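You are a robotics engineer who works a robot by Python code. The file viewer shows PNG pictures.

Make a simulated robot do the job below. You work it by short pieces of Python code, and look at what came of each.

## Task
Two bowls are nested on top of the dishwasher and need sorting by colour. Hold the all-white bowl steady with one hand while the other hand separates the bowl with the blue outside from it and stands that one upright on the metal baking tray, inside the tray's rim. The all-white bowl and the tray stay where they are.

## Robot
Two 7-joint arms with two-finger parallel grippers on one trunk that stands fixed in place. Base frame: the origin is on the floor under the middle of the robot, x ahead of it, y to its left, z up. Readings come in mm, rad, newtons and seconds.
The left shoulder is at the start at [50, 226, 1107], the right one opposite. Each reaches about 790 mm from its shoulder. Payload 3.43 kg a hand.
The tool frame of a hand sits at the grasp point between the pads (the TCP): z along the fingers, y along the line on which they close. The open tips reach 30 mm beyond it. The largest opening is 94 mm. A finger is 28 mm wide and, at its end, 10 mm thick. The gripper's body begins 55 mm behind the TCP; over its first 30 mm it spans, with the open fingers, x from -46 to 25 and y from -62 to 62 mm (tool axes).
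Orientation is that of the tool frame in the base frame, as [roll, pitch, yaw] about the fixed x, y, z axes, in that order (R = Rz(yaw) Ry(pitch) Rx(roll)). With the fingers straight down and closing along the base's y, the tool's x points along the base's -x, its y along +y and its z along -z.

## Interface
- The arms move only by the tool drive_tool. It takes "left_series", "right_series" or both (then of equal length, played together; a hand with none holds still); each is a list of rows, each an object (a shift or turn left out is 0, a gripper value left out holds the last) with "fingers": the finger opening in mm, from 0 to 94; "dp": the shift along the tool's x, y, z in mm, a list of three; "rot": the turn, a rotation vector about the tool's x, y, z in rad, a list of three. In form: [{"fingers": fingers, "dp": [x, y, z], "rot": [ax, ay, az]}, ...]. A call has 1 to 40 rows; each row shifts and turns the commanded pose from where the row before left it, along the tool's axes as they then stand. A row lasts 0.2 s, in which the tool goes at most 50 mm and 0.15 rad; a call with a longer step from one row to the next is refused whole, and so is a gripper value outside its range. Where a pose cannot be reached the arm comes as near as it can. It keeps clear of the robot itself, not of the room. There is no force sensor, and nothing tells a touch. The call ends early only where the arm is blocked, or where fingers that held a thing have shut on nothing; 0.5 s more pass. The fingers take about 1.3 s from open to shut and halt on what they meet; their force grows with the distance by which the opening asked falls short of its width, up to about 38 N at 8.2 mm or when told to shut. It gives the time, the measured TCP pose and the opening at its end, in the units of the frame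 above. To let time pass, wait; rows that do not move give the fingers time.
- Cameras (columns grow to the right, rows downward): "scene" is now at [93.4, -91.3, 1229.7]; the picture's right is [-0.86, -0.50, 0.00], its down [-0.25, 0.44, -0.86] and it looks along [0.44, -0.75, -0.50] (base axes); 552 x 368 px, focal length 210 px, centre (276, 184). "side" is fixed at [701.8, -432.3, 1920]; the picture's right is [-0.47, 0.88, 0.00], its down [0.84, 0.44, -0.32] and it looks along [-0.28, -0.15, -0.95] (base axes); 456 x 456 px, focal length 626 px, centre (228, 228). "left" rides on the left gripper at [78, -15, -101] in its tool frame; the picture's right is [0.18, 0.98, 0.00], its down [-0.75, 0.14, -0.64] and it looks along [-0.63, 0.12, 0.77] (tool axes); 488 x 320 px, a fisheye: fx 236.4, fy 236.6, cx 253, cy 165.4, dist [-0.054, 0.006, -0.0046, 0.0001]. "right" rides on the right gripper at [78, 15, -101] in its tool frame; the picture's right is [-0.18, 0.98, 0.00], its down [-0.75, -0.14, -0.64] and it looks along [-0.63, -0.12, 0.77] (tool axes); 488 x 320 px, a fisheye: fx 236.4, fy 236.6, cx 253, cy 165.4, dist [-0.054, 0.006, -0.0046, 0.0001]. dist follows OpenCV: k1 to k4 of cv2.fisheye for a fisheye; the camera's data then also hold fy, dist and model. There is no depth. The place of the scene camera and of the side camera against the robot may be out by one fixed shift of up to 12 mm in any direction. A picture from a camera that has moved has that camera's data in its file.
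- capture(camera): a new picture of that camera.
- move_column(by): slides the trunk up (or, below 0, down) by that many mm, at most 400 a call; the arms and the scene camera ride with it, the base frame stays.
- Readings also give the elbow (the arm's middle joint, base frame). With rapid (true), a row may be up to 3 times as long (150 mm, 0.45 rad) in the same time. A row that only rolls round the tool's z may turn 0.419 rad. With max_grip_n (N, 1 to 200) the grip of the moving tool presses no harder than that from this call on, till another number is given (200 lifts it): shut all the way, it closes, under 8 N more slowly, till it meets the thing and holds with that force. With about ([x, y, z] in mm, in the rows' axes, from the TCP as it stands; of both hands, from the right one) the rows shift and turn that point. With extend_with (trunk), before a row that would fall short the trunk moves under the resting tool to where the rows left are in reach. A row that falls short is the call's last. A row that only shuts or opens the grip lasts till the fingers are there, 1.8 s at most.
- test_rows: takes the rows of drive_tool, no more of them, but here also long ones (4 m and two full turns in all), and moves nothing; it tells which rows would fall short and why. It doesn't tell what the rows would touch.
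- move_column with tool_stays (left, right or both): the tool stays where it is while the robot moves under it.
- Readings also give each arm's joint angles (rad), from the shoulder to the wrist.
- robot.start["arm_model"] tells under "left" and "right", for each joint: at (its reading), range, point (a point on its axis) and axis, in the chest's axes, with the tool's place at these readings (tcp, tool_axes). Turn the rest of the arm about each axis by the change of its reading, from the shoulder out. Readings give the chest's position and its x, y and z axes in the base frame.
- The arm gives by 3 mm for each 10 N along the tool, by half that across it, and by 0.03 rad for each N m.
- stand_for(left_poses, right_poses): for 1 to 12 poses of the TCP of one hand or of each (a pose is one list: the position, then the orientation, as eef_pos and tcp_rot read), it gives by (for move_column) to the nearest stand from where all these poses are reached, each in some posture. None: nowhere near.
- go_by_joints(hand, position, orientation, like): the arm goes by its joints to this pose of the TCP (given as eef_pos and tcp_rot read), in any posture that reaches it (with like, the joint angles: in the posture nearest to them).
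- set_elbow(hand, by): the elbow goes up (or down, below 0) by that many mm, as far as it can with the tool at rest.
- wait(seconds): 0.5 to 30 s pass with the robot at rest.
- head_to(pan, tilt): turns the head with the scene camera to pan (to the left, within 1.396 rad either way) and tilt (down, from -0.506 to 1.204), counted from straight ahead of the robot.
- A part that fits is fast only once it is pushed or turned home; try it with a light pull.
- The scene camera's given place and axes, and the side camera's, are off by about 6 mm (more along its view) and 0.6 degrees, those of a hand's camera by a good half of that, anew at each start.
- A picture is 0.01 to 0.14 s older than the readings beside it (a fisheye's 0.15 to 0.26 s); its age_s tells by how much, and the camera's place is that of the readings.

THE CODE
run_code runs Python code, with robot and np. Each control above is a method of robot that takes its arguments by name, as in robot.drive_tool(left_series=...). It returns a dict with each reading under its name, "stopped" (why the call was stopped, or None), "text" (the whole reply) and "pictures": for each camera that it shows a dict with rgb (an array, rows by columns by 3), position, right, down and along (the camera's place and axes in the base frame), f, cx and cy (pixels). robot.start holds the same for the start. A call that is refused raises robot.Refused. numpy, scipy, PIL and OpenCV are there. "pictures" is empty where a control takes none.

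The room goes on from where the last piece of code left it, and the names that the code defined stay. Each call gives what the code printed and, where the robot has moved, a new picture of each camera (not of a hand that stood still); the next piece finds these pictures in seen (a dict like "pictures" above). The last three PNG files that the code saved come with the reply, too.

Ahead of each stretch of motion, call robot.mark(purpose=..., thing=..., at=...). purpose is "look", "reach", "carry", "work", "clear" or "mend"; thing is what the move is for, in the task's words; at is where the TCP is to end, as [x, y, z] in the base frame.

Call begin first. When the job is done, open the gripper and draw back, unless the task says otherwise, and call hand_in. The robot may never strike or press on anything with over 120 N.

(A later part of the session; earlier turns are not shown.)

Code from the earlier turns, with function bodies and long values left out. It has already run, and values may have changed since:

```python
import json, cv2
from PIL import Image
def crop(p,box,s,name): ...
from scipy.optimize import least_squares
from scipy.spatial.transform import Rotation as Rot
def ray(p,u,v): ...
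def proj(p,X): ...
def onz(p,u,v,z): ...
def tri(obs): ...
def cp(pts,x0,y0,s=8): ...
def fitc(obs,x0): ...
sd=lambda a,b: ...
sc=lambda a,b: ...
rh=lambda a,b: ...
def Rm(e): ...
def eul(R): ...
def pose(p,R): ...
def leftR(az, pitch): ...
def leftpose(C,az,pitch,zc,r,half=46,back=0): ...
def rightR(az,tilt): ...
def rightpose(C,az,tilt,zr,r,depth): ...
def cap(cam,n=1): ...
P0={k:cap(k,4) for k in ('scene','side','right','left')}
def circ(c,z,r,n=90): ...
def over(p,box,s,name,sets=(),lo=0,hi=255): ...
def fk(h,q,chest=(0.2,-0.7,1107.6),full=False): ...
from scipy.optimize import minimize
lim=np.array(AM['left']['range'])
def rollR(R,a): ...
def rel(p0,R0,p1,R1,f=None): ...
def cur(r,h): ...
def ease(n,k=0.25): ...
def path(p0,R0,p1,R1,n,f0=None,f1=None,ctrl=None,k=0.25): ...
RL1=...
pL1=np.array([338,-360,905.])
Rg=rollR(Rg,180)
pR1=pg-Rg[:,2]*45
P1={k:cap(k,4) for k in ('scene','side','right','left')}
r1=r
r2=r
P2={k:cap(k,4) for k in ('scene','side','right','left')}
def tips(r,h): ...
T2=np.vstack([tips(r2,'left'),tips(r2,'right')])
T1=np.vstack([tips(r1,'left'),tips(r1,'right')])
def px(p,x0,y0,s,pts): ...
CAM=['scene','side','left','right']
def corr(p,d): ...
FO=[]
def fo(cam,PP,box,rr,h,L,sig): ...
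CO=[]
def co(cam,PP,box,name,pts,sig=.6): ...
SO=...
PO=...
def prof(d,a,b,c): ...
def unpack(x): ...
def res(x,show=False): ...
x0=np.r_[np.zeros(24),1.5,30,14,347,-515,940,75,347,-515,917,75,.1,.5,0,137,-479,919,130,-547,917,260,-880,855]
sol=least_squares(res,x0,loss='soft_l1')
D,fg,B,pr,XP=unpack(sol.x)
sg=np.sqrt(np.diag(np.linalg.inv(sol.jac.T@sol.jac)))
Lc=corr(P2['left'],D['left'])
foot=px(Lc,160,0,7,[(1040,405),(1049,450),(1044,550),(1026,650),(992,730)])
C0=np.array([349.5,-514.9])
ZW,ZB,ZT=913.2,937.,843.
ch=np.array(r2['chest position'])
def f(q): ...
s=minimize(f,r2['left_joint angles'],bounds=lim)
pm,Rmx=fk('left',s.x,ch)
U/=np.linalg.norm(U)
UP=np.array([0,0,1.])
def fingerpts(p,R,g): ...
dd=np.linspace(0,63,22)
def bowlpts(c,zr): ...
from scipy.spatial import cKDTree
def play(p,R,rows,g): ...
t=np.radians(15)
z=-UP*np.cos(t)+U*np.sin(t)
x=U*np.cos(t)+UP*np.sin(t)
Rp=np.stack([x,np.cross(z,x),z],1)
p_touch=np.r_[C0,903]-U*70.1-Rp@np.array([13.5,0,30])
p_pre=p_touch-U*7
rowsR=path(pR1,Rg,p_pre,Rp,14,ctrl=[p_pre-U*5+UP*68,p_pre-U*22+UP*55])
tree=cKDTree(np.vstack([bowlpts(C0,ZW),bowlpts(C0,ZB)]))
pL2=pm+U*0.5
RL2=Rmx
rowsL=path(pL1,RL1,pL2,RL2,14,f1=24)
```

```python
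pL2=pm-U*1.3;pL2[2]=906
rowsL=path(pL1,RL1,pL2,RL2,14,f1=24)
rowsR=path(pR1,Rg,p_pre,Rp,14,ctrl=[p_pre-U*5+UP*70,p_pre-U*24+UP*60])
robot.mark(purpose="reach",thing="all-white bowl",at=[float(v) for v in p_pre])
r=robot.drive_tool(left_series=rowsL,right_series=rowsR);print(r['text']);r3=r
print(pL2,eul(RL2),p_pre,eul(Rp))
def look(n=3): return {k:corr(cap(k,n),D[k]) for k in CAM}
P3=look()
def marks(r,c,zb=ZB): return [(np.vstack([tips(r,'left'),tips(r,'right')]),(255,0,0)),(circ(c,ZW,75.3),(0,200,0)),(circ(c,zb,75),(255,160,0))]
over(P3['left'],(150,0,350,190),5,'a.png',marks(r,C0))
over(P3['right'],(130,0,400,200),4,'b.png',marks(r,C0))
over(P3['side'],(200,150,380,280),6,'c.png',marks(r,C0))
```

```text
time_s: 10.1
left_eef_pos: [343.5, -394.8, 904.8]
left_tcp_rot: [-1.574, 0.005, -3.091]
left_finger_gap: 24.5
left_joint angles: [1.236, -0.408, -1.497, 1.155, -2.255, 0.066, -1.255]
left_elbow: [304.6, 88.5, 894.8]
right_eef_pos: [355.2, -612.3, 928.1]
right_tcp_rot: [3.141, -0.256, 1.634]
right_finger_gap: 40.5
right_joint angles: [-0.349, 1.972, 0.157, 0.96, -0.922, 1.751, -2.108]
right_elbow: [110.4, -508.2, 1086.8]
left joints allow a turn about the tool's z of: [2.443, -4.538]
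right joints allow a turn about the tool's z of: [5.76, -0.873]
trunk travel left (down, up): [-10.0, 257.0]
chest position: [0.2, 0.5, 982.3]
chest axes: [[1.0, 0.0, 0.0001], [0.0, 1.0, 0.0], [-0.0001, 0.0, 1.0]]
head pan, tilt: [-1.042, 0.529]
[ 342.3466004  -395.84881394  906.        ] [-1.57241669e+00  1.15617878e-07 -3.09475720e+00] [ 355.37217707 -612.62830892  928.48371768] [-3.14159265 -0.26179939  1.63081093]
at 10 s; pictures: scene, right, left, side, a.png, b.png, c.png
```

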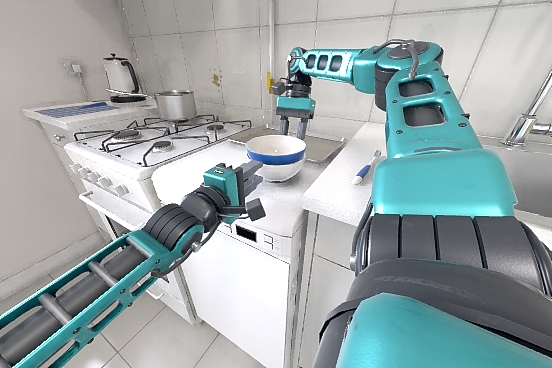

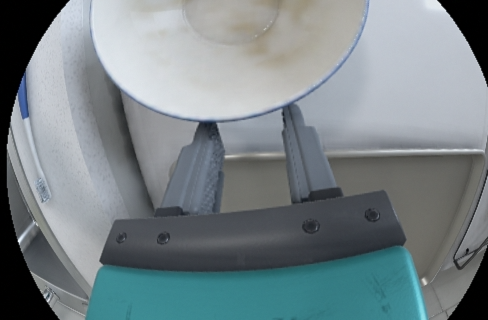

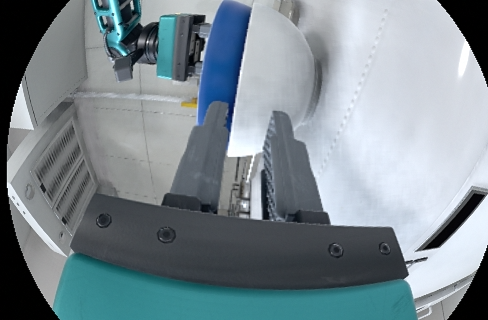

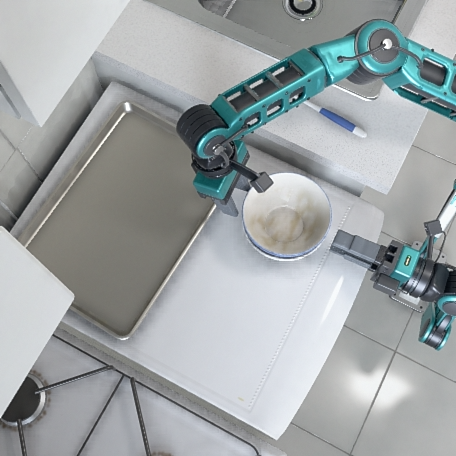

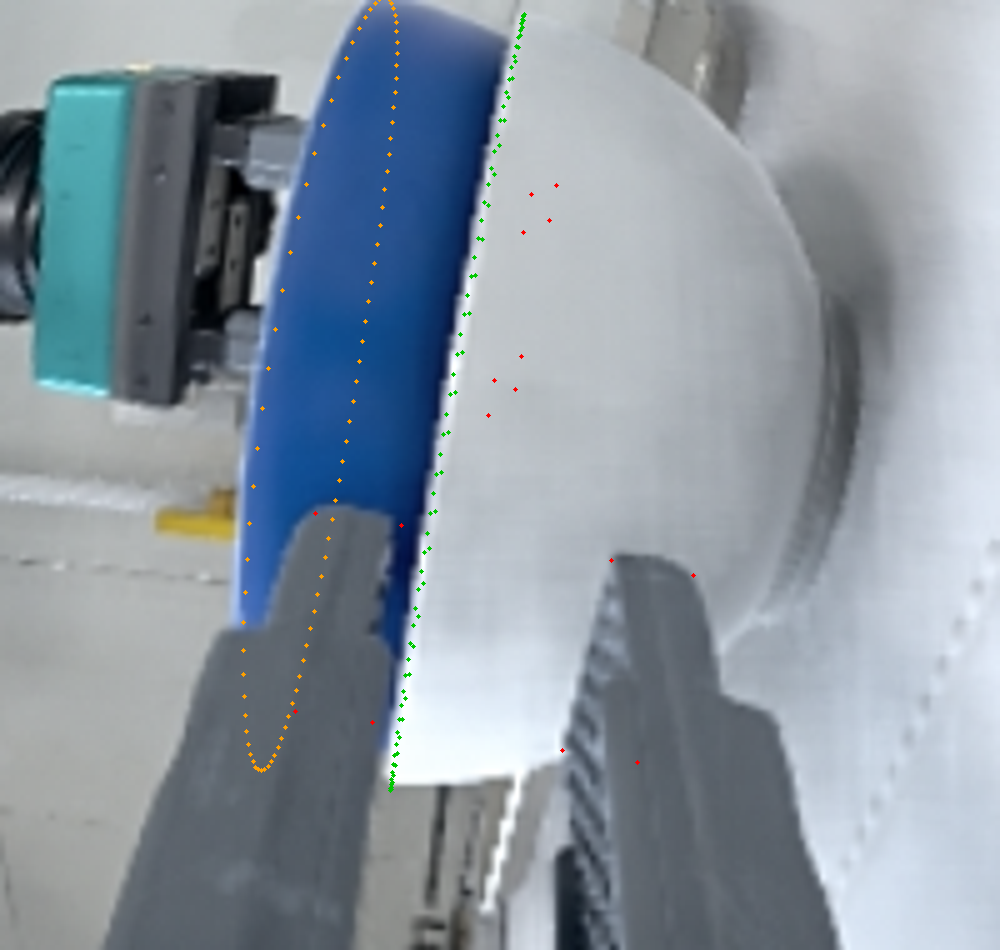

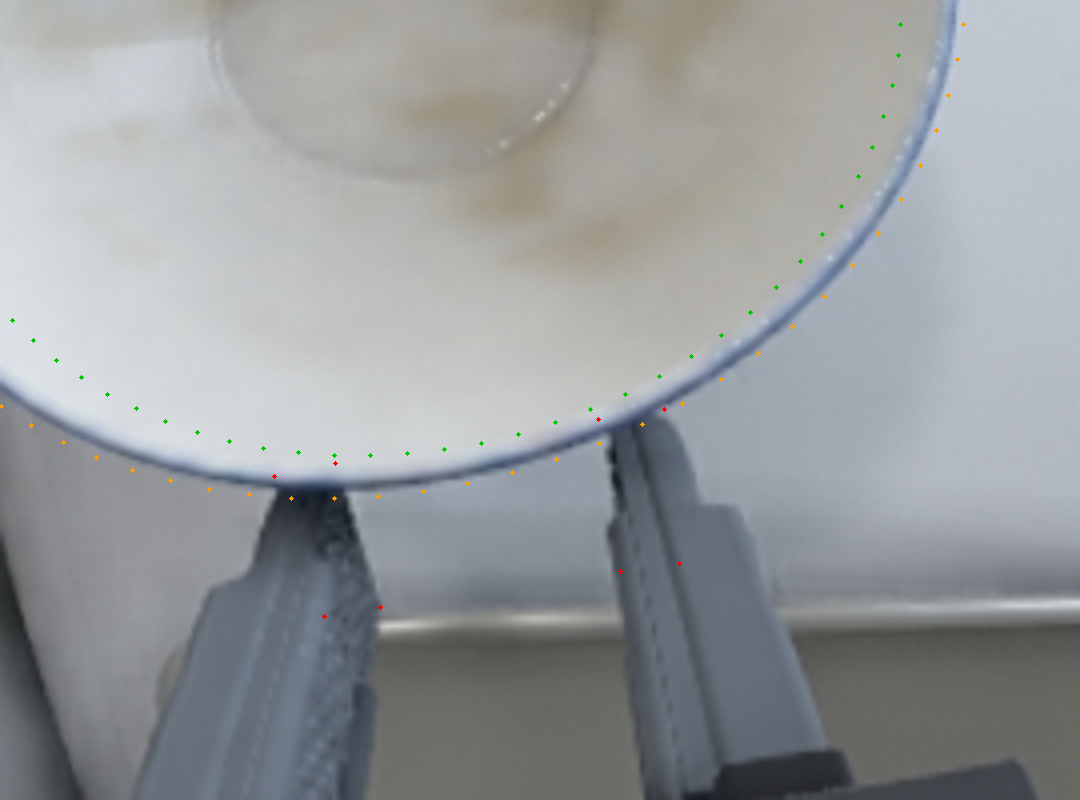

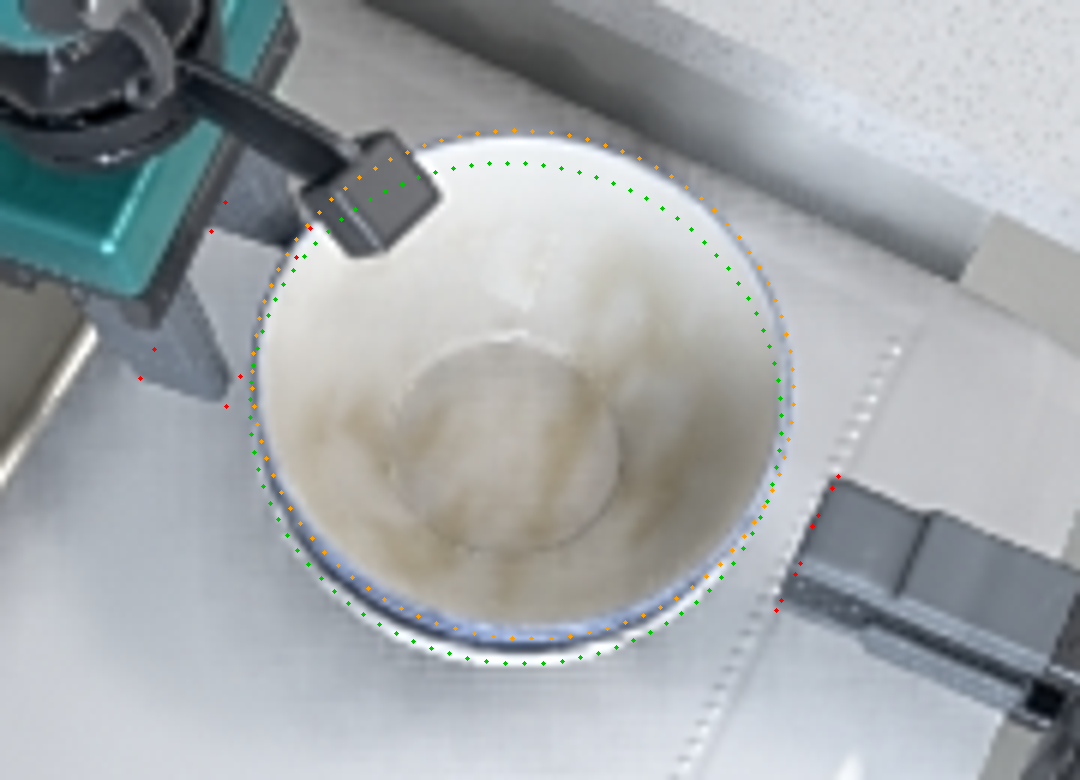

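```python
p_push=p_pre+U*26.5
robot.mark(purpose="work",thing="all-white bowl",at=[float(v) for v in p_push])
r=robot.drive_tool(right_series=path(p_pre,Rp,p_push,Rp,8));print(r['text']);r4=r
P4=look()
from scipy.ndimage import map_coordinates, gaussian_filter
def samp(p,X):
    uv=proj(p,X)-(0 if p.get('model')=='fisheye' else .5)
    return np.concatenate([map_coordinates(gaussian_filter(p['rgb'][...,c],.6),[uv[:,1],uv[:,0]],order=3) for c in(0,2)])
def arc(c,z,rs,a0,a1):
    a=np.radians(np.arange(a0,a1,1.5));return np.vstack([np.stack([c[0]+r*np.cos(a),c[1]+r*np.sin(a),np.full(len(a),z)],1) for r in rs])
def shift(pa,pb,X,g):
    ref=samp(pa,X);ref=(ref-ref.mean())/ref.std()
    def f(d):
        v=samp(pb,X+[d[0],d[1],0]);return (v-v.mean())/v.std()-ref
    s=least_squares(f,g,diff_step=None);return s.x.round(2),np.std(s.fun).round(2)
XW=arc(C0,ZW,np.arange(71,80,.8),-55,65);XB=arc(C0,ZB,np.arange(70,77,.8),-60,180)
dW=shift(P3['side'],P4['side'],XW,U[:2]*18);dB=shift(P3['side'],P4['side'],XB,U[:2]*18);print(dW,dB)
C1=C0+dW[0]
over(P4['left'],(150,0,350,190),5,'a.png',marks(r,C1))
over(P4['scene'],(215,120,320,205),10,'b.png')
over(P4['side'],(240,165,370,275),8,'c.png',marks(r,C1))
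```

```text
time_s: 11.8
left_eef_pos: [343.6, -393.9, 905.6]
left_tcp_rot: [-1.576, 0.005, -3.091]
left_finger_gap: 24.4
left_joint angles: [1.236, -0.403, -1.497, 1.162, -2.255, 0.07, -1.255]
left_elbow: [306.9, 88.4, 895.5]
right_eef_pos: [353.8, -587.9, 927.8]
right_tcp_rot: [-3.141, -0.252, 1.632]
right_finger_gap: 40.7
right_joint angles: [-0.204, 1.941, 0.103, 1.119, -0.967, 1.735, -1.99]
right_elbow: [90.5, -510.1, 1085.9]
right joints allow a turn about the tool's z of: [5.585, -1.047]
trunk travel left (down, up): [-10.0, 257.0]
chest position: [0.2, 0.4, 982.3]
chest axes: [[1.0, 0.0, 0.0001], [0.0, 1.0, 0.0001], [-0.0001, -0.0001, 1.0]]
head pan, tilt: [-1.042, 0.529]
(array([-0.65, 16.14]), np.float64(0.34)) (array([-0.39, 14.97]), np.float64(0.59))
at 12 s; pictures: scene, right, side, a.png, b.png, c.png
```

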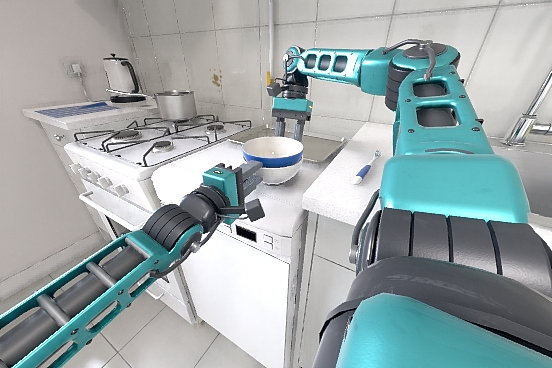

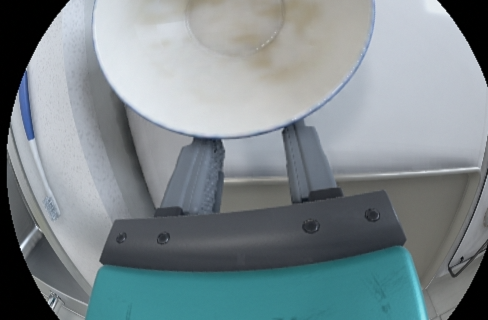

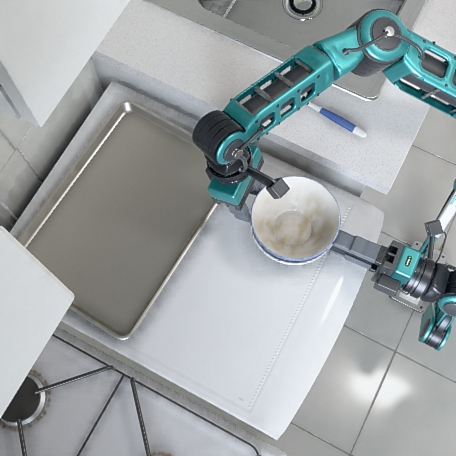

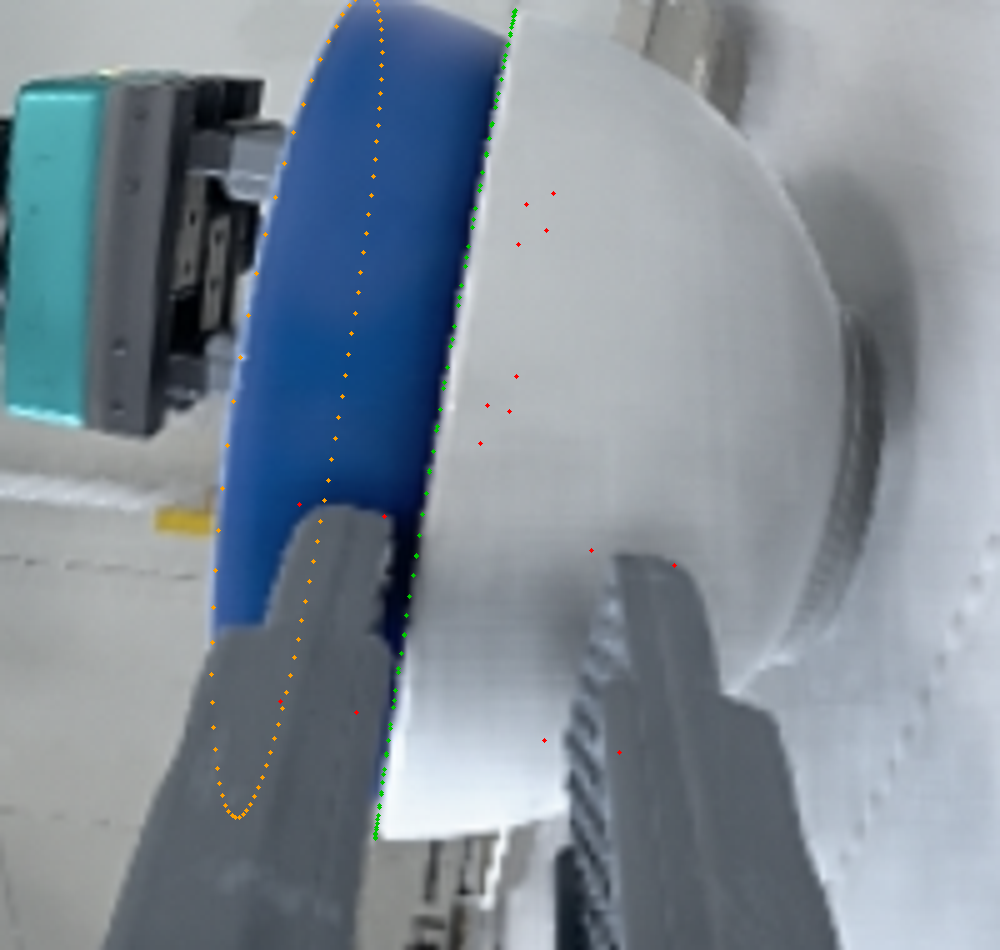

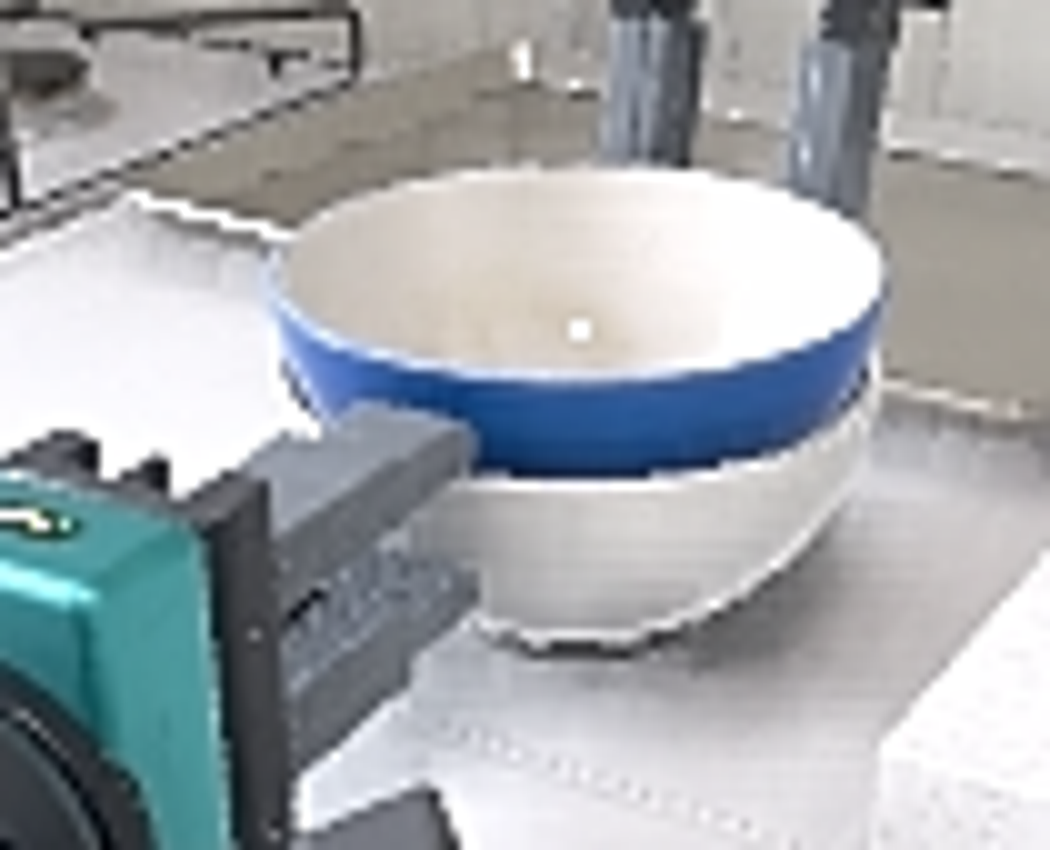

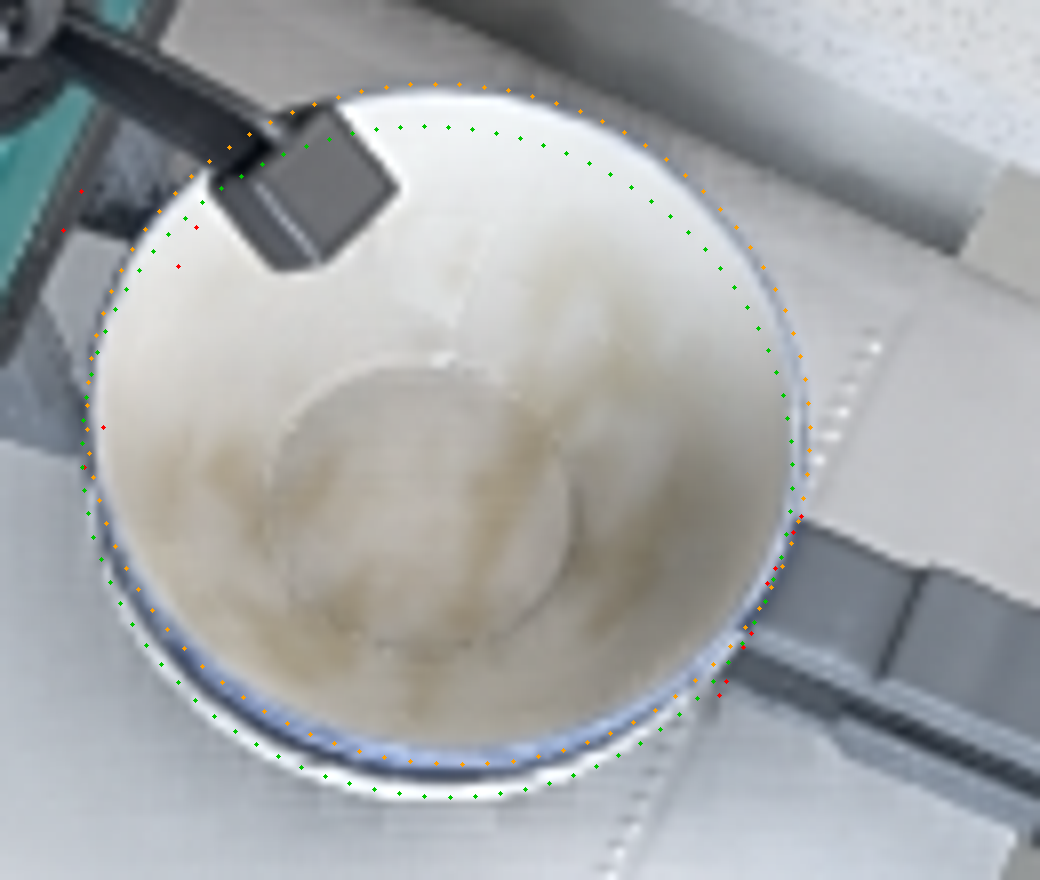

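```python
q=robot.capture(camera='left');print(q['text']); print(P3['left']['position'],P4['left']['position'],P3['left']['along'],P4['left']['along'])
def imshift(pa,pb,box,g=(0,0)):
    x0,y0,x1,y1=box;yy,xx=np.mgrid[y0:y1,x0:x1];A=gaussian_filter(pa['rgb'].mean(2),.7);Bb=gaussian_filter(pb['rgb'].mean(2),.7)
    ref=A[yy,xx].ravel();ref=(ref-ref.mean())/ref.std()
    def f(d):
        v=map_coordinates(Bb,[yy.ravel()+d[1],xx.ravel()+d[0]],order=3);return (v-v.mean())/v.std()-ref
    s=least_squares(f,np.array(g,float)+.01);return s.x.round(2),np.std(s.fun).round(2)
print('left cam: hood',imshift(P3['left'],P4['left'],(30,120,80,200)),'display',imshift(P3['left'],P4['left'],(430,175,470,225)),'dots',imshift(P3['left'],P4['left'],(335,40,375,110)))
print('side: left hand',imshift(P3['side'],P4['side'],(375,235,430,290)),'right hand',imshift(P3['side'],P4['side'],(195,165,230,200),(15,6)))
print('scene: left hand',imshift(P3['scene'],P4['scene'],(198,162,243,215)))
print(proj(P4['side'],p_push-Rp[:,2]*80)-proj(P4['side'],p_pre-Rp[:,2]*80))
print('scene blue',shift(P3['scene'],P4['scene'],arc(C0,ZB,np.arange(66,82,.8),20,220),U[:2]*16),'white',shift(P3['scene'],P4['scene'],arc(C0,ZW,np.arange(66,82,.8),115,190),U[:2]*16))
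print('side blue',shift(P3['side'],P4['side'],np.vstack([arc(C0,ZB,np.arange(70,77,.8),-70,40),arc(C0,ZB,np.arange(70,77,.8),110,220)]),U[:2]*16),'bottom',shift(P3['side'],P4['side'],arc(C0,876,np.arange(5,40,1.),0,360),U[:2]*16))
def fitxy(p,uv,z,rad,g):
    q=np.array([onz(p,*u,z) for u in uv]);s=least_squares(lambda c:np.hypot(q[:,0]-c[0],q[:,1]-c[1])-rad,g);return s.x.round(1),np.std(s.fun).round(2)
print('right blue',shift(P3['right'],P4['right'],arc(C0,ZB,np.arange(68,75,.5),215,325),U[:2]*16))
over(P3['left'],(200,80,330,180),8,'a.png')
over(P4['left'],(200,80,330,180),8,'b.png')
```

```text
taken
[ 265.81644112 -306.08341752  914.39735798] [ 265.91735093 -303.96504907  913.18195568] [ 0.67048797 -0.73277322 -0.11649237] [ 0.67138638 -0.73147178 -0.11869169]
left cam: hood (array([-0.2 , -0.28]), np.float64(0.06)) display (array([-0.6 , -0.36]), np.float64(0.03)) dots (array([ 0.95, -0.69]), np.float64(0.59))
side: left hand (array([0.55, 0.38]), np.float64(0.14)) right hand (array([15.27,  5.83]), np.float64(0.4))
scene: left hand (array([-0.67,  0.31]), np.float64(0.1))
[[15.24162541  6.33657708]]
scene blue (array([-0.29, 16.33]), np.float64(0.28)) white (array([-0.63, 15.61]), np.float64(0.23))
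side blue (array([-0.54, 15.97]), np.float64(0.27)) bottom (array([-0.36, 15.79]), np.float64(0.17))
right blue (array([-0.47, 15.79]), np.float64(0.21))
at 12 s; pictures: a.png, b.png
```

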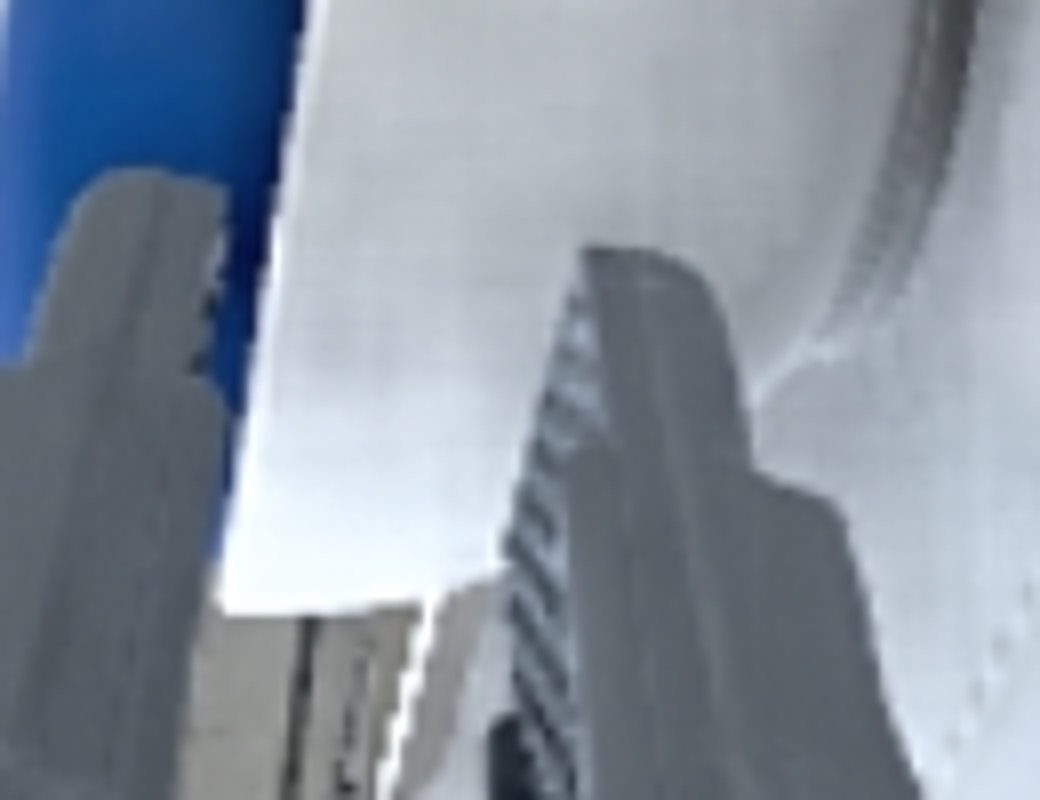

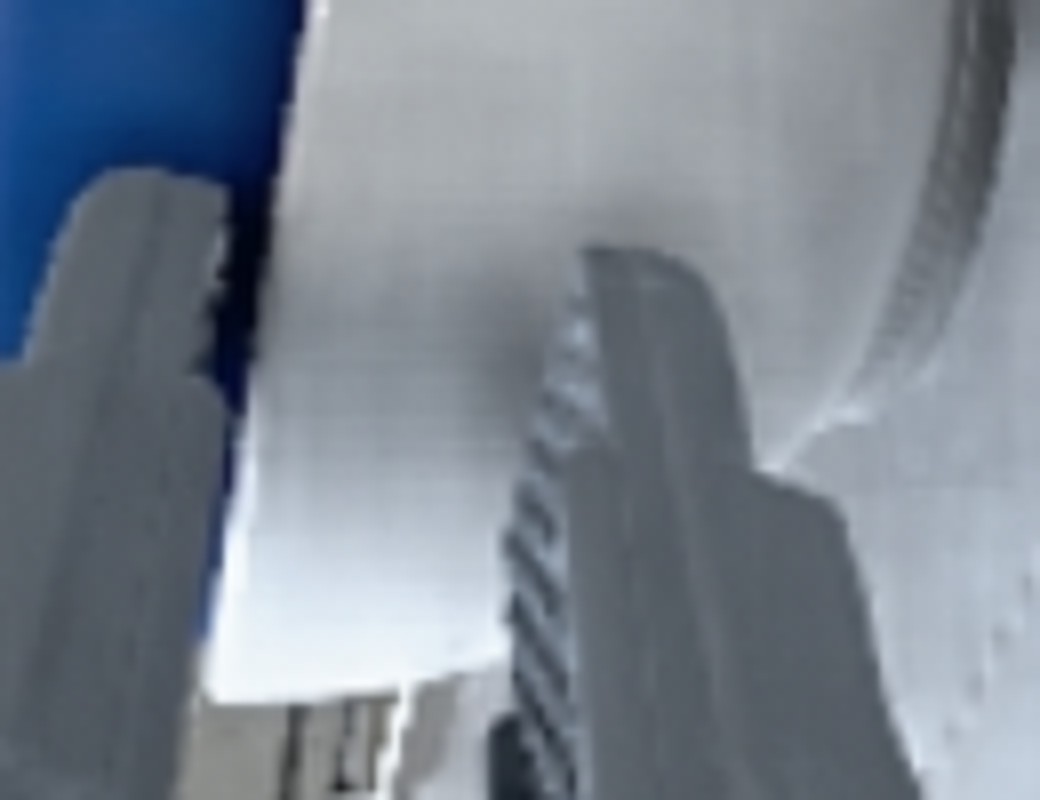

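```python
print(robot.test_rows(left_series=[{'dp':[0,0,6]}])['text'])
print(robot.test_rows(left_series=[{'dp':[0,0,10]}])['text'])
tip=pL2+RL2[:,2]*30
RL3=RL2@Rot.from_rotvec([np.radians(4),0,0]).as_matrix();print(RL3[:,2])
pL3=tip+U*0.5-UP*1.0-RL3[:,2]*30
print(pL3,robot.test_rows(left_series=[rel(pL2,RL2,pL3,RL3),{'dp':[0,0,6]}])['text'])
```

```text
left hand would fall short: row 1 (row 1: joint 2 at its end (1 is at the shoulder); short by 5.0 mm and 0.0 rad; no clear posture reaches the last pose from here; with extend_with the robot looks for a place from which the rows are in reach)
left hand would fall short: row 1 (row 1: joint 2 at its end (1 is at the shoulder); short by 9.0 mm and 0.0 rad; no clear posture reaches the last pose from here; with extend_with the robot looks for a place from which the rows are in reach)
[ 0.04670942 -0.99658179  0.06813998]
[ 342.319874   -395.41932514  902.90718965] left hand would fall short: row 2 (row 2: joint 2 at its end (1 is at the shoulder); short by 6.0 mm and 0.0 rad; no clear posture reaches the last pose from here; with extend_with the robot looks for a place from which the rows are in reach)
at 12 s; pictures: scene, side
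```

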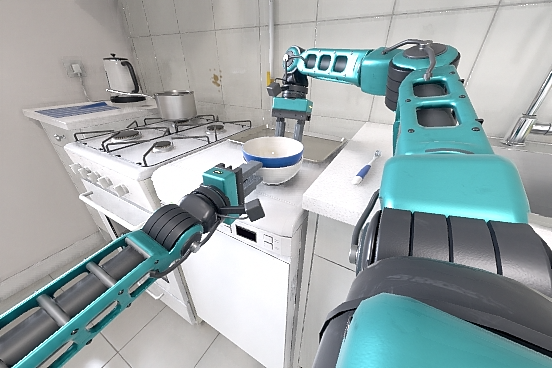

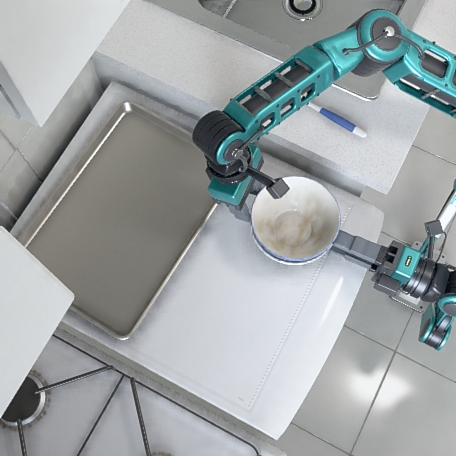

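```python
p_push2=p_push+U*1.5
robot.mark(purpose="reach",thing="all-white bowl",at=[float(v) for v in pL3])
r=robot.drive_tool(left_series=path(pL2,RL2,pL3,RL3,4,f1=21),right_series=path(p_push,Rp,p_push2,Rp,4));print(r['text']);r5=r
P5=look()
XB=np.vstack([arc(C0,ZB,np.arange(70,77,.8),-70,40),arc(C0,ZB,np.arange(70,77,.8),110,220)])
dW=shift(P3['side'],P5['side'],XW,U[:2]*18);dB=shift(P3['side'],P5['side'],XB,U[:2]*18);print(dW,dB)
print('scene blue',shift(P3['scene'],P5['scene'],arc(C0,ZB,np.arange(66,82,.8),20,220),U[:2]*16),'white',shift(P3['scene'],P5['scene'],arc(C0,ZW,np.arange(66,82,.8),115,190),U[:2]*16))
print(pL3,eul(RL3),p_push2)
over(P5['left'],(200,80,330,180),8,'a.png')
over(P5['scene'],(215,120,320,205),10,'b.png')
over(P5['side'],(240,165,370,275),8,'c.png')
```

```text
time_s: 12.8
left_eef_pos: [343.3, -393.6, 901.6]
left_tcp_rot: [-1.514, 0.002, -3.095]
left_finger_gap: 21.2
left_joint angles: [1.185, -0.4, -1.492, 1.152, -2.281, 0.002, -1.281]
left_elbow: [303.8, 86.9, 882.6]
right_eef_pos: [354.8, -586.9, 928.1]
right_tcp_rot: [-3.14, -0.247, 1.632]
right_finger_gap: 40.7
right_joint angles: [-0.201, 1.941, 0.101, 1.126, -0.969, 1.733, -1.986]
right_elbow: [90.5, -510.1, 1085.9]
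left joints allow a turn about the tool's z of: [2.269, -6.283]
right joints allow a turn about the tool's z of: [5.585, -1.047]
trunk travel left (down, up): [-10.0, 257.0]
chest position: [0.3, 0.3, 982.3]
chest axes: [[1.0, 0.0, 0.0], [0.0, 1.0, 0.0003], [0.0, -0.0003, 1.0]]
head pan, tilt: [-1.042, 0.529]
(array([-0.43, 17.04]), np.float64(0.42)) (array([-0.31, 16.74]), np.float64(0.29))
scene blue (array([-0.15, 17.1 ]), np.float64(0.28)) white (array([-0.23, 16.68]), np.float64(0.2))
[ 342.319874   -395.41932514  902.90718965] [-1.50260352e+00  1.15617878e-07 -3.09475720e+00] [ 353.69277684 -584.67871832  928.48371768]
at 13 s; pictures: scene, left, side, a.png, b.png, c.png
```

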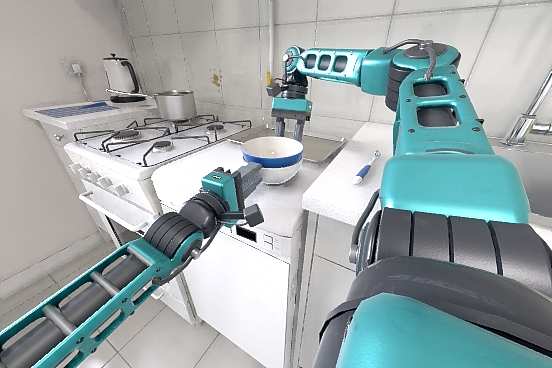

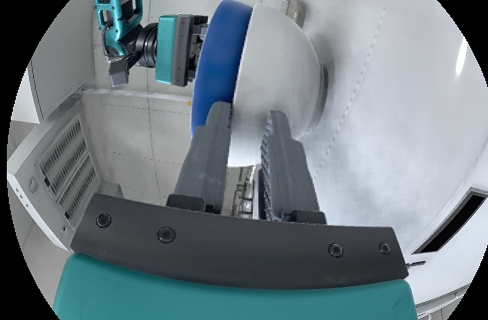

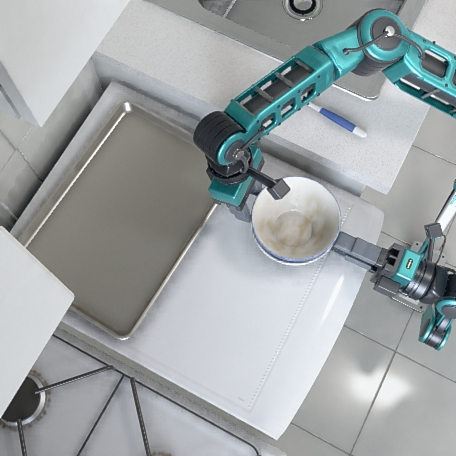

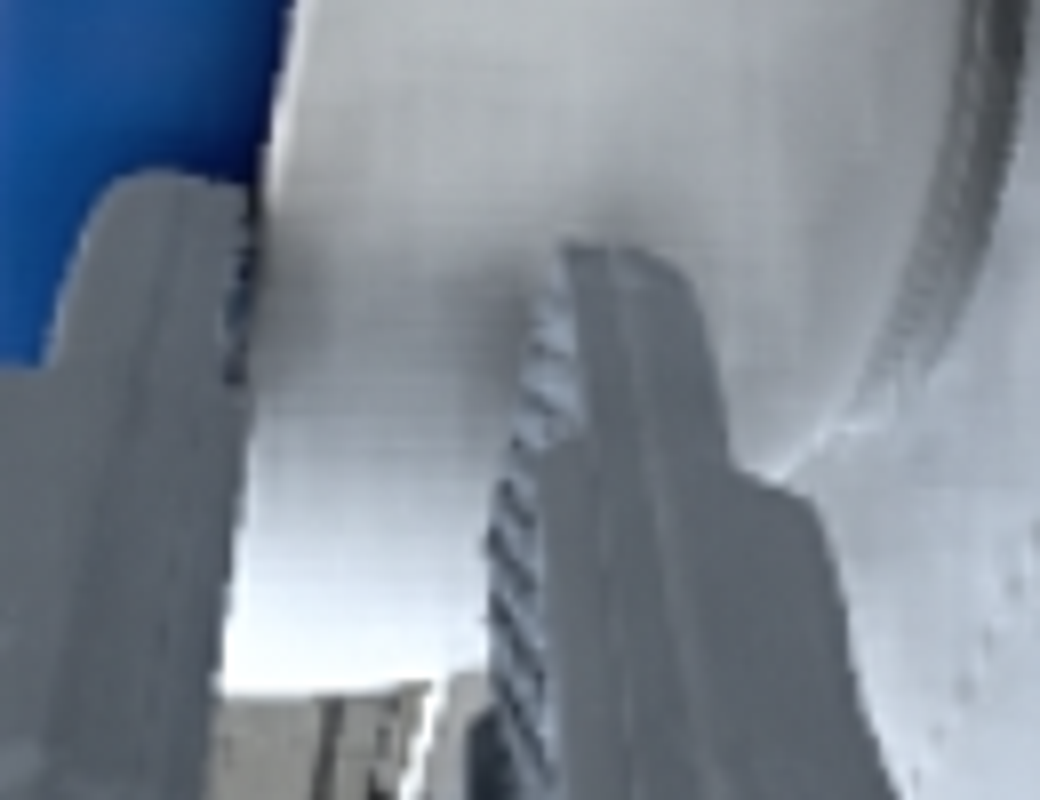

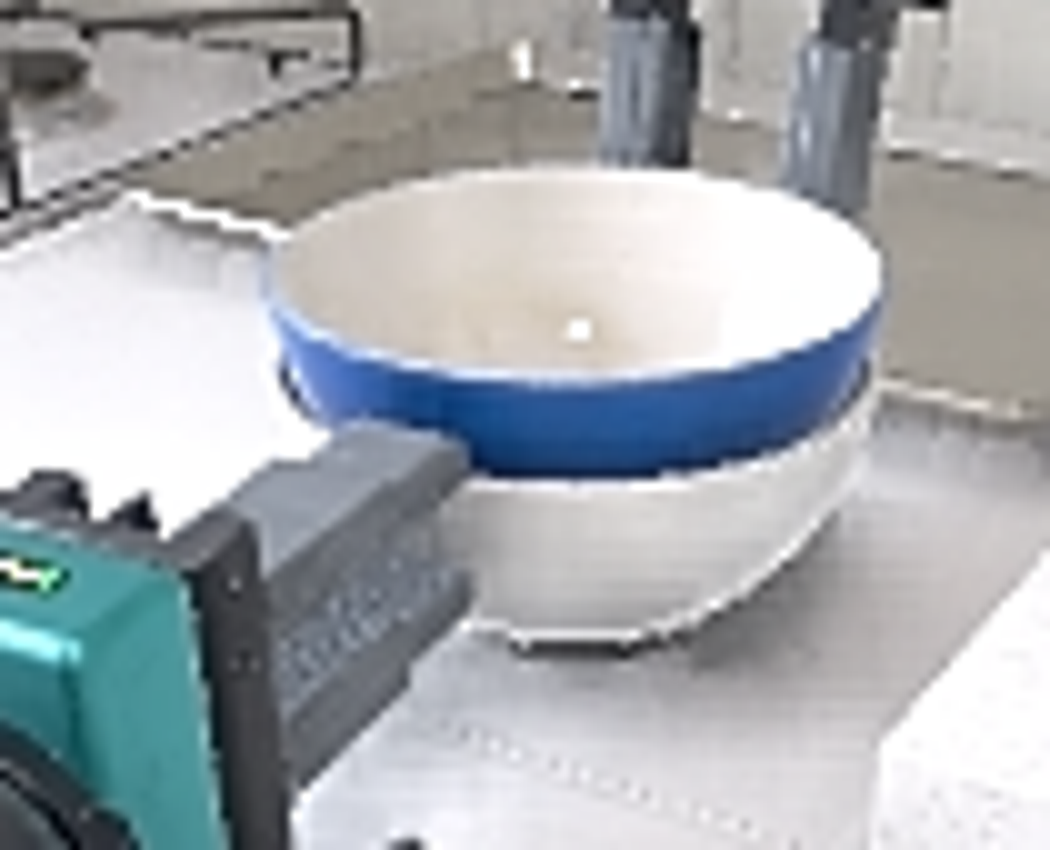

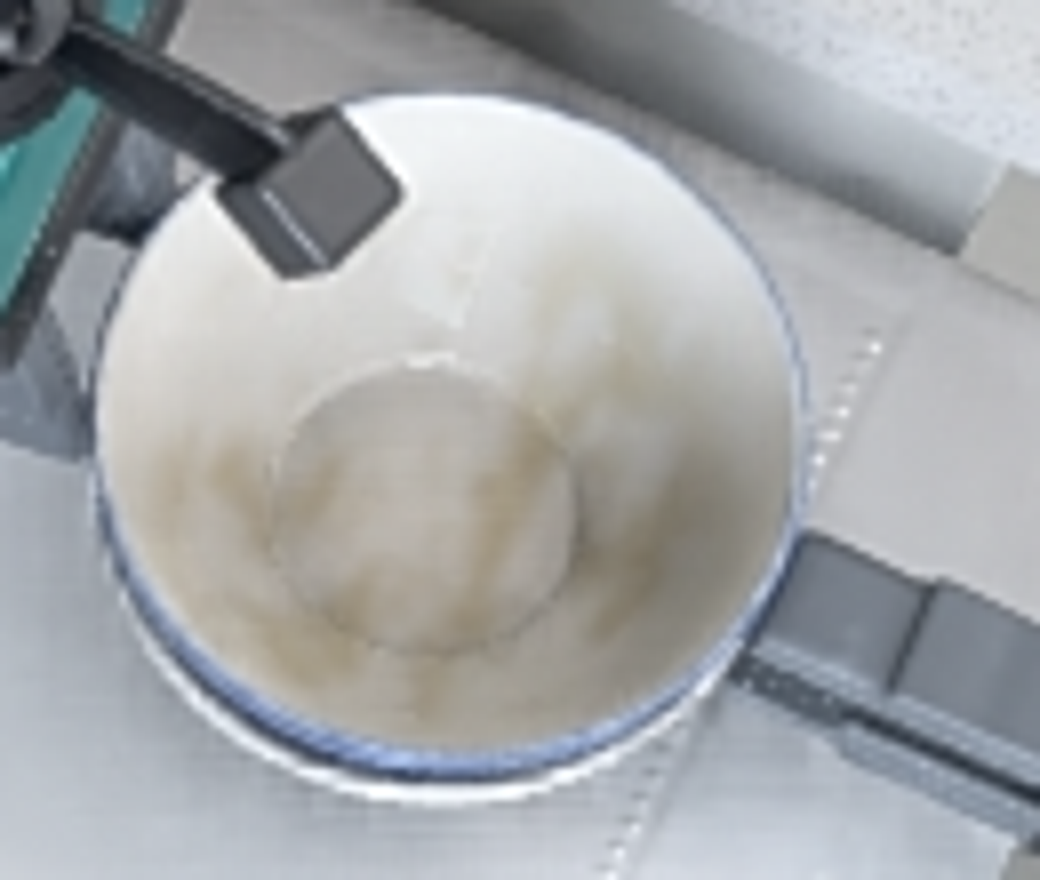

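```python
V=np.cross(U,UP)
def rect(p,z,s=16):
    a=np.arange(55,130,1/s);b=np.arange(-22,22,1/s);A,Bq=np.meshgrid(a,b)
    X=np.r_[C0,z]+A.reshape(-1,1)*U+Bq.reshape(-1,1)*V;uv=proj(p,X)-.5
    im=np.stack([map_coordinates(p['rgb'][...,c],[uv[:,1],uv[:,0]],order=3).reshape(A.shape) for c in range(3)],2)
    im=np.clip(im,0,255).astype(np.uint8).copy()
    for t in range(55,130,5):
        cv2.line(im,((t-55)*s,0),((t-55)*s,25),(255,0,0),1);cv2.putText(im,str(t),((t-55)*s+2,20),0,.5,(255,0,0));cv2.line(im,((t-55)*s,22*s-5),((t-55)*s,22*s+5),(255,0,0),1)
    return im
P5['side']=corr(cap('side',8),D['side'])
for n,PP in (('a',P3),('b',P4),('c',P5)): Image.fromarray(rect(PP['side'],927)).save(n+'.png')
def grid(a0,a1,b0,b1,z):
    A,Bq=np.meshgrid(np.arange(a0,a1,.8),np.arange(b0,b1,.8));return np.r_[C0,z]+A.reshape(-1,1)*U+Bq.reshape(-1,1)*V
for PP in(P4,P5): print('finger step',shift(P3['side'],PP['side'],grid(108,132,-20,14,928),[.1,.5]))
print('P2->P3 finger',shift(P3['side'],P2['side'],grid(84,132,-18,14,928),[-5,35]))
```

```text
finger step (array([0.38, 1.21]), np.float64(0.08))
finger step (array([2.23, 4.14]), np.float64(0.07))
P2->P3 finger (array([-0.46, 38.43]), np.float64(0.93))
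at 13 s; pictures: a.png, b.png, c.png
```

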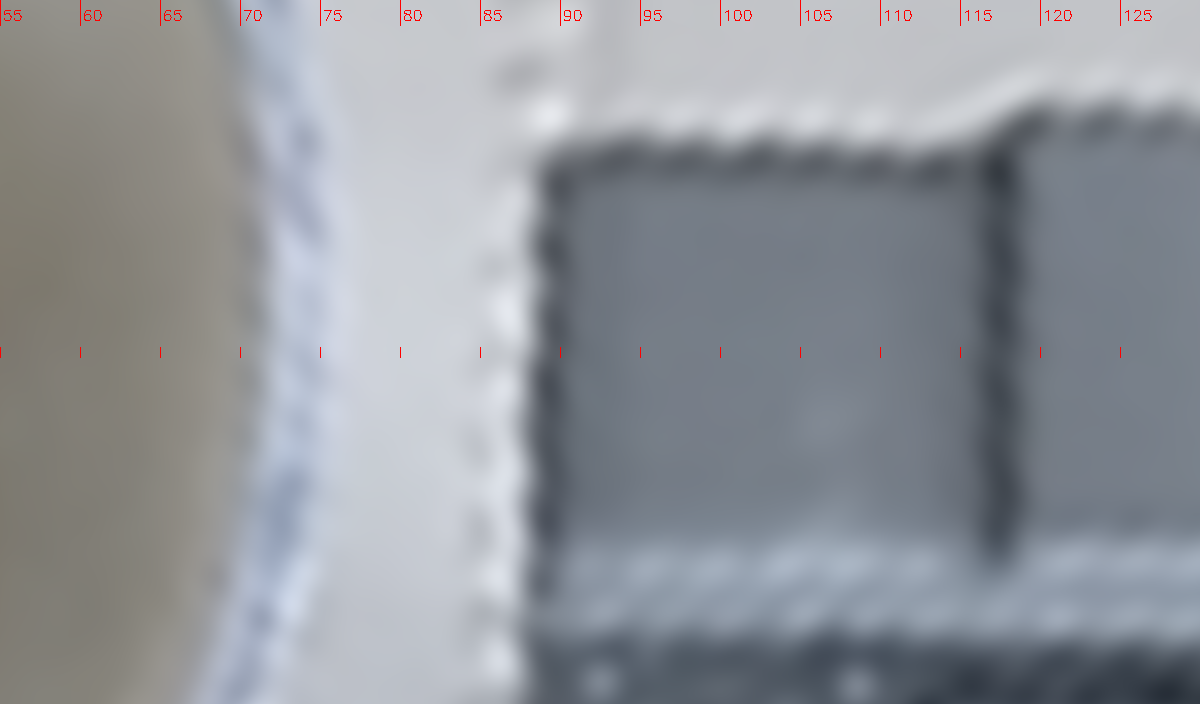

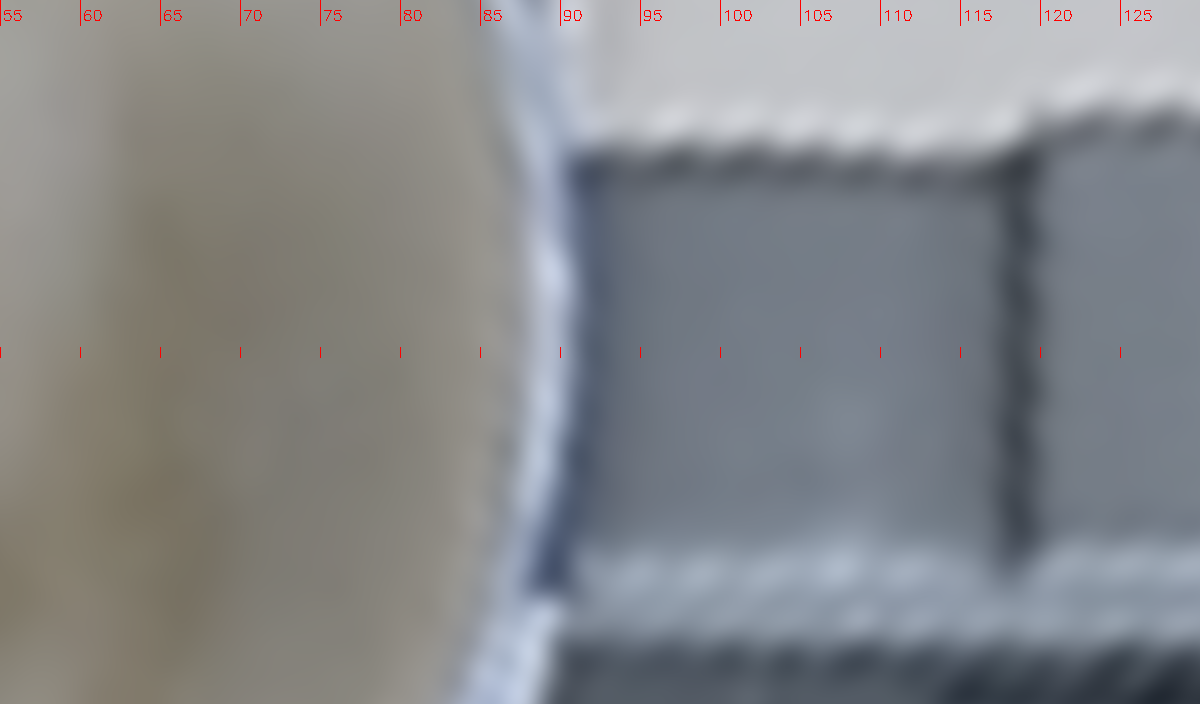

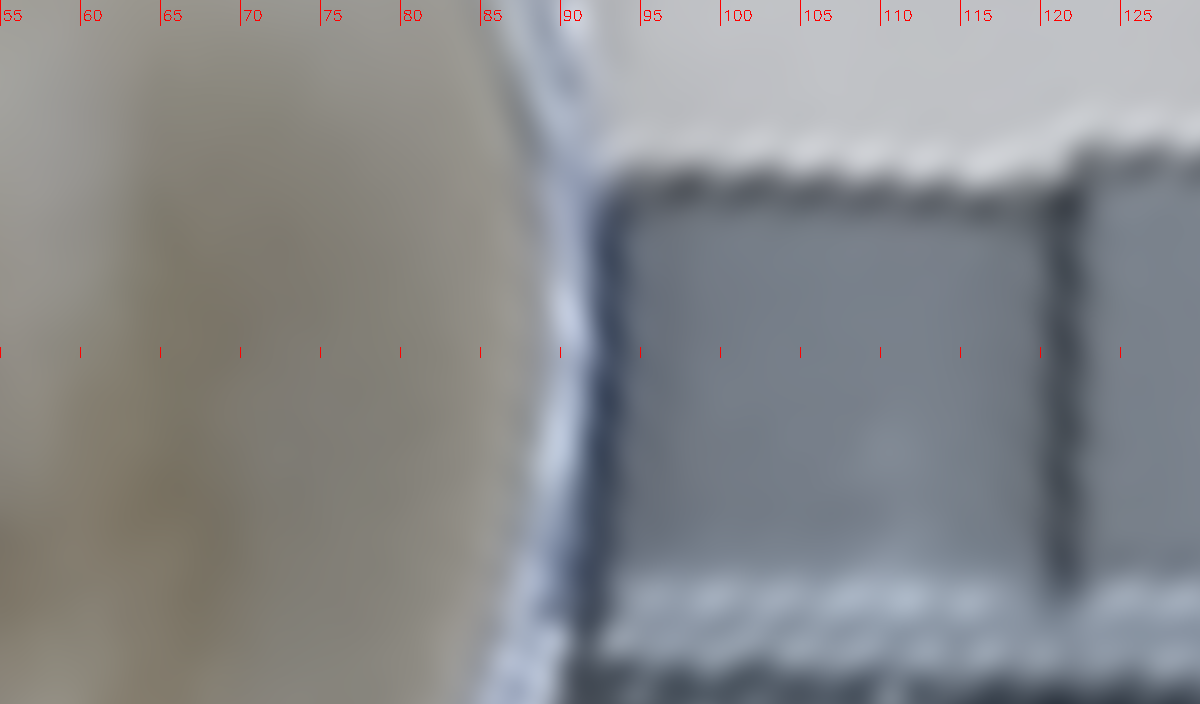

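```python
p_push3=p_push2+U*2.0;pL4=pL3-U*1.5
robot.mark(purpose="reach",thing="all-white bowl",at=[float(v) for v in pL4])
r=robot.drive_tool(left_series=path(pL3,RL3,pL4,RL3,2),right_series=path(p_push2,Rp,p_push3,Rp,2));print(r['text']);r6=r
P6=look(5)
def report(PP):
    print('white',shift(P3['side'],PP['side'],XW,U[:2]*18),'blue',shift(P3['side'],PP['side'],XB,U[:2]*18))
    print('scene blue',shift(P3['scene'],PP['scene'],arc(C0,ZB,np.arange(66,82,.8),20,220),U[:2]*18),'white',shift(P3['scene'],PP['scene'],arc(C0,ZW,np.arange(66,82,.8),115,190),U[:2]*18))
    print('finger step',shift(P3['side'],PP['side'],grid(108,132,-20,14,928),[2,4]))
report(P6)
Image.fromarray(rect(P6['side'],927)).save('b.png')
over(P6['left'],(200,80,330,180),8,'a.png')
```

```text
time_s: 13.8
left_eef_pos: [343.4, -393.1, 901.2]
left_tcp_rot: [-1.513, -0.002, -3.094]
left_finger_gap: 21.5
left_joint angles: [1.243, -0.396, -1.555, 1.152, -1.529, -0.058, -1.944]
left_elbow: [309.3, 91.2, 894.8]
right_eef_pos: [354.1, -585.7, 927.6]
right_tcp_rot: [3.141, -0.243, 1.63]
right_finger_gap: 40.8
right_joint angles: [-0.188, 1.939, 0.096, 1.133, -0.974, 1.731, -1.977]
right_elbow: [90.0, -511.6, 1086.7]
left joints allow a turn about the tool's z of: [2.269, -5.061]
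right joints allow a turn about the tool's z of: [5.585, -1.047]
trunk travel left (down, up): [-10.0, 257.0]
chest position: [0.1, 0.6, 981.8]
chest axes: [[1.0, 0.0, 0.0002], [0.0, 1.0, -0.0001], [-0.0002, 0.0001, 1.0]]
head pan, tilt: [-1.042, 0.529]
white (array([-0.65, 17.52]), np.float64(0.38)) blue (array([-0.65, 17.5 ]), np.float64(0.3))
scene blue (array([-0.44, 18.16]), np.float64(0.28)) white (array([-0.38, 18.16]), np.float64(0.24))
finger step (array([2.5 , 5.11]), np.float64(0.09))
at 14 s; pictures: scene, side, b.png, a.png
```

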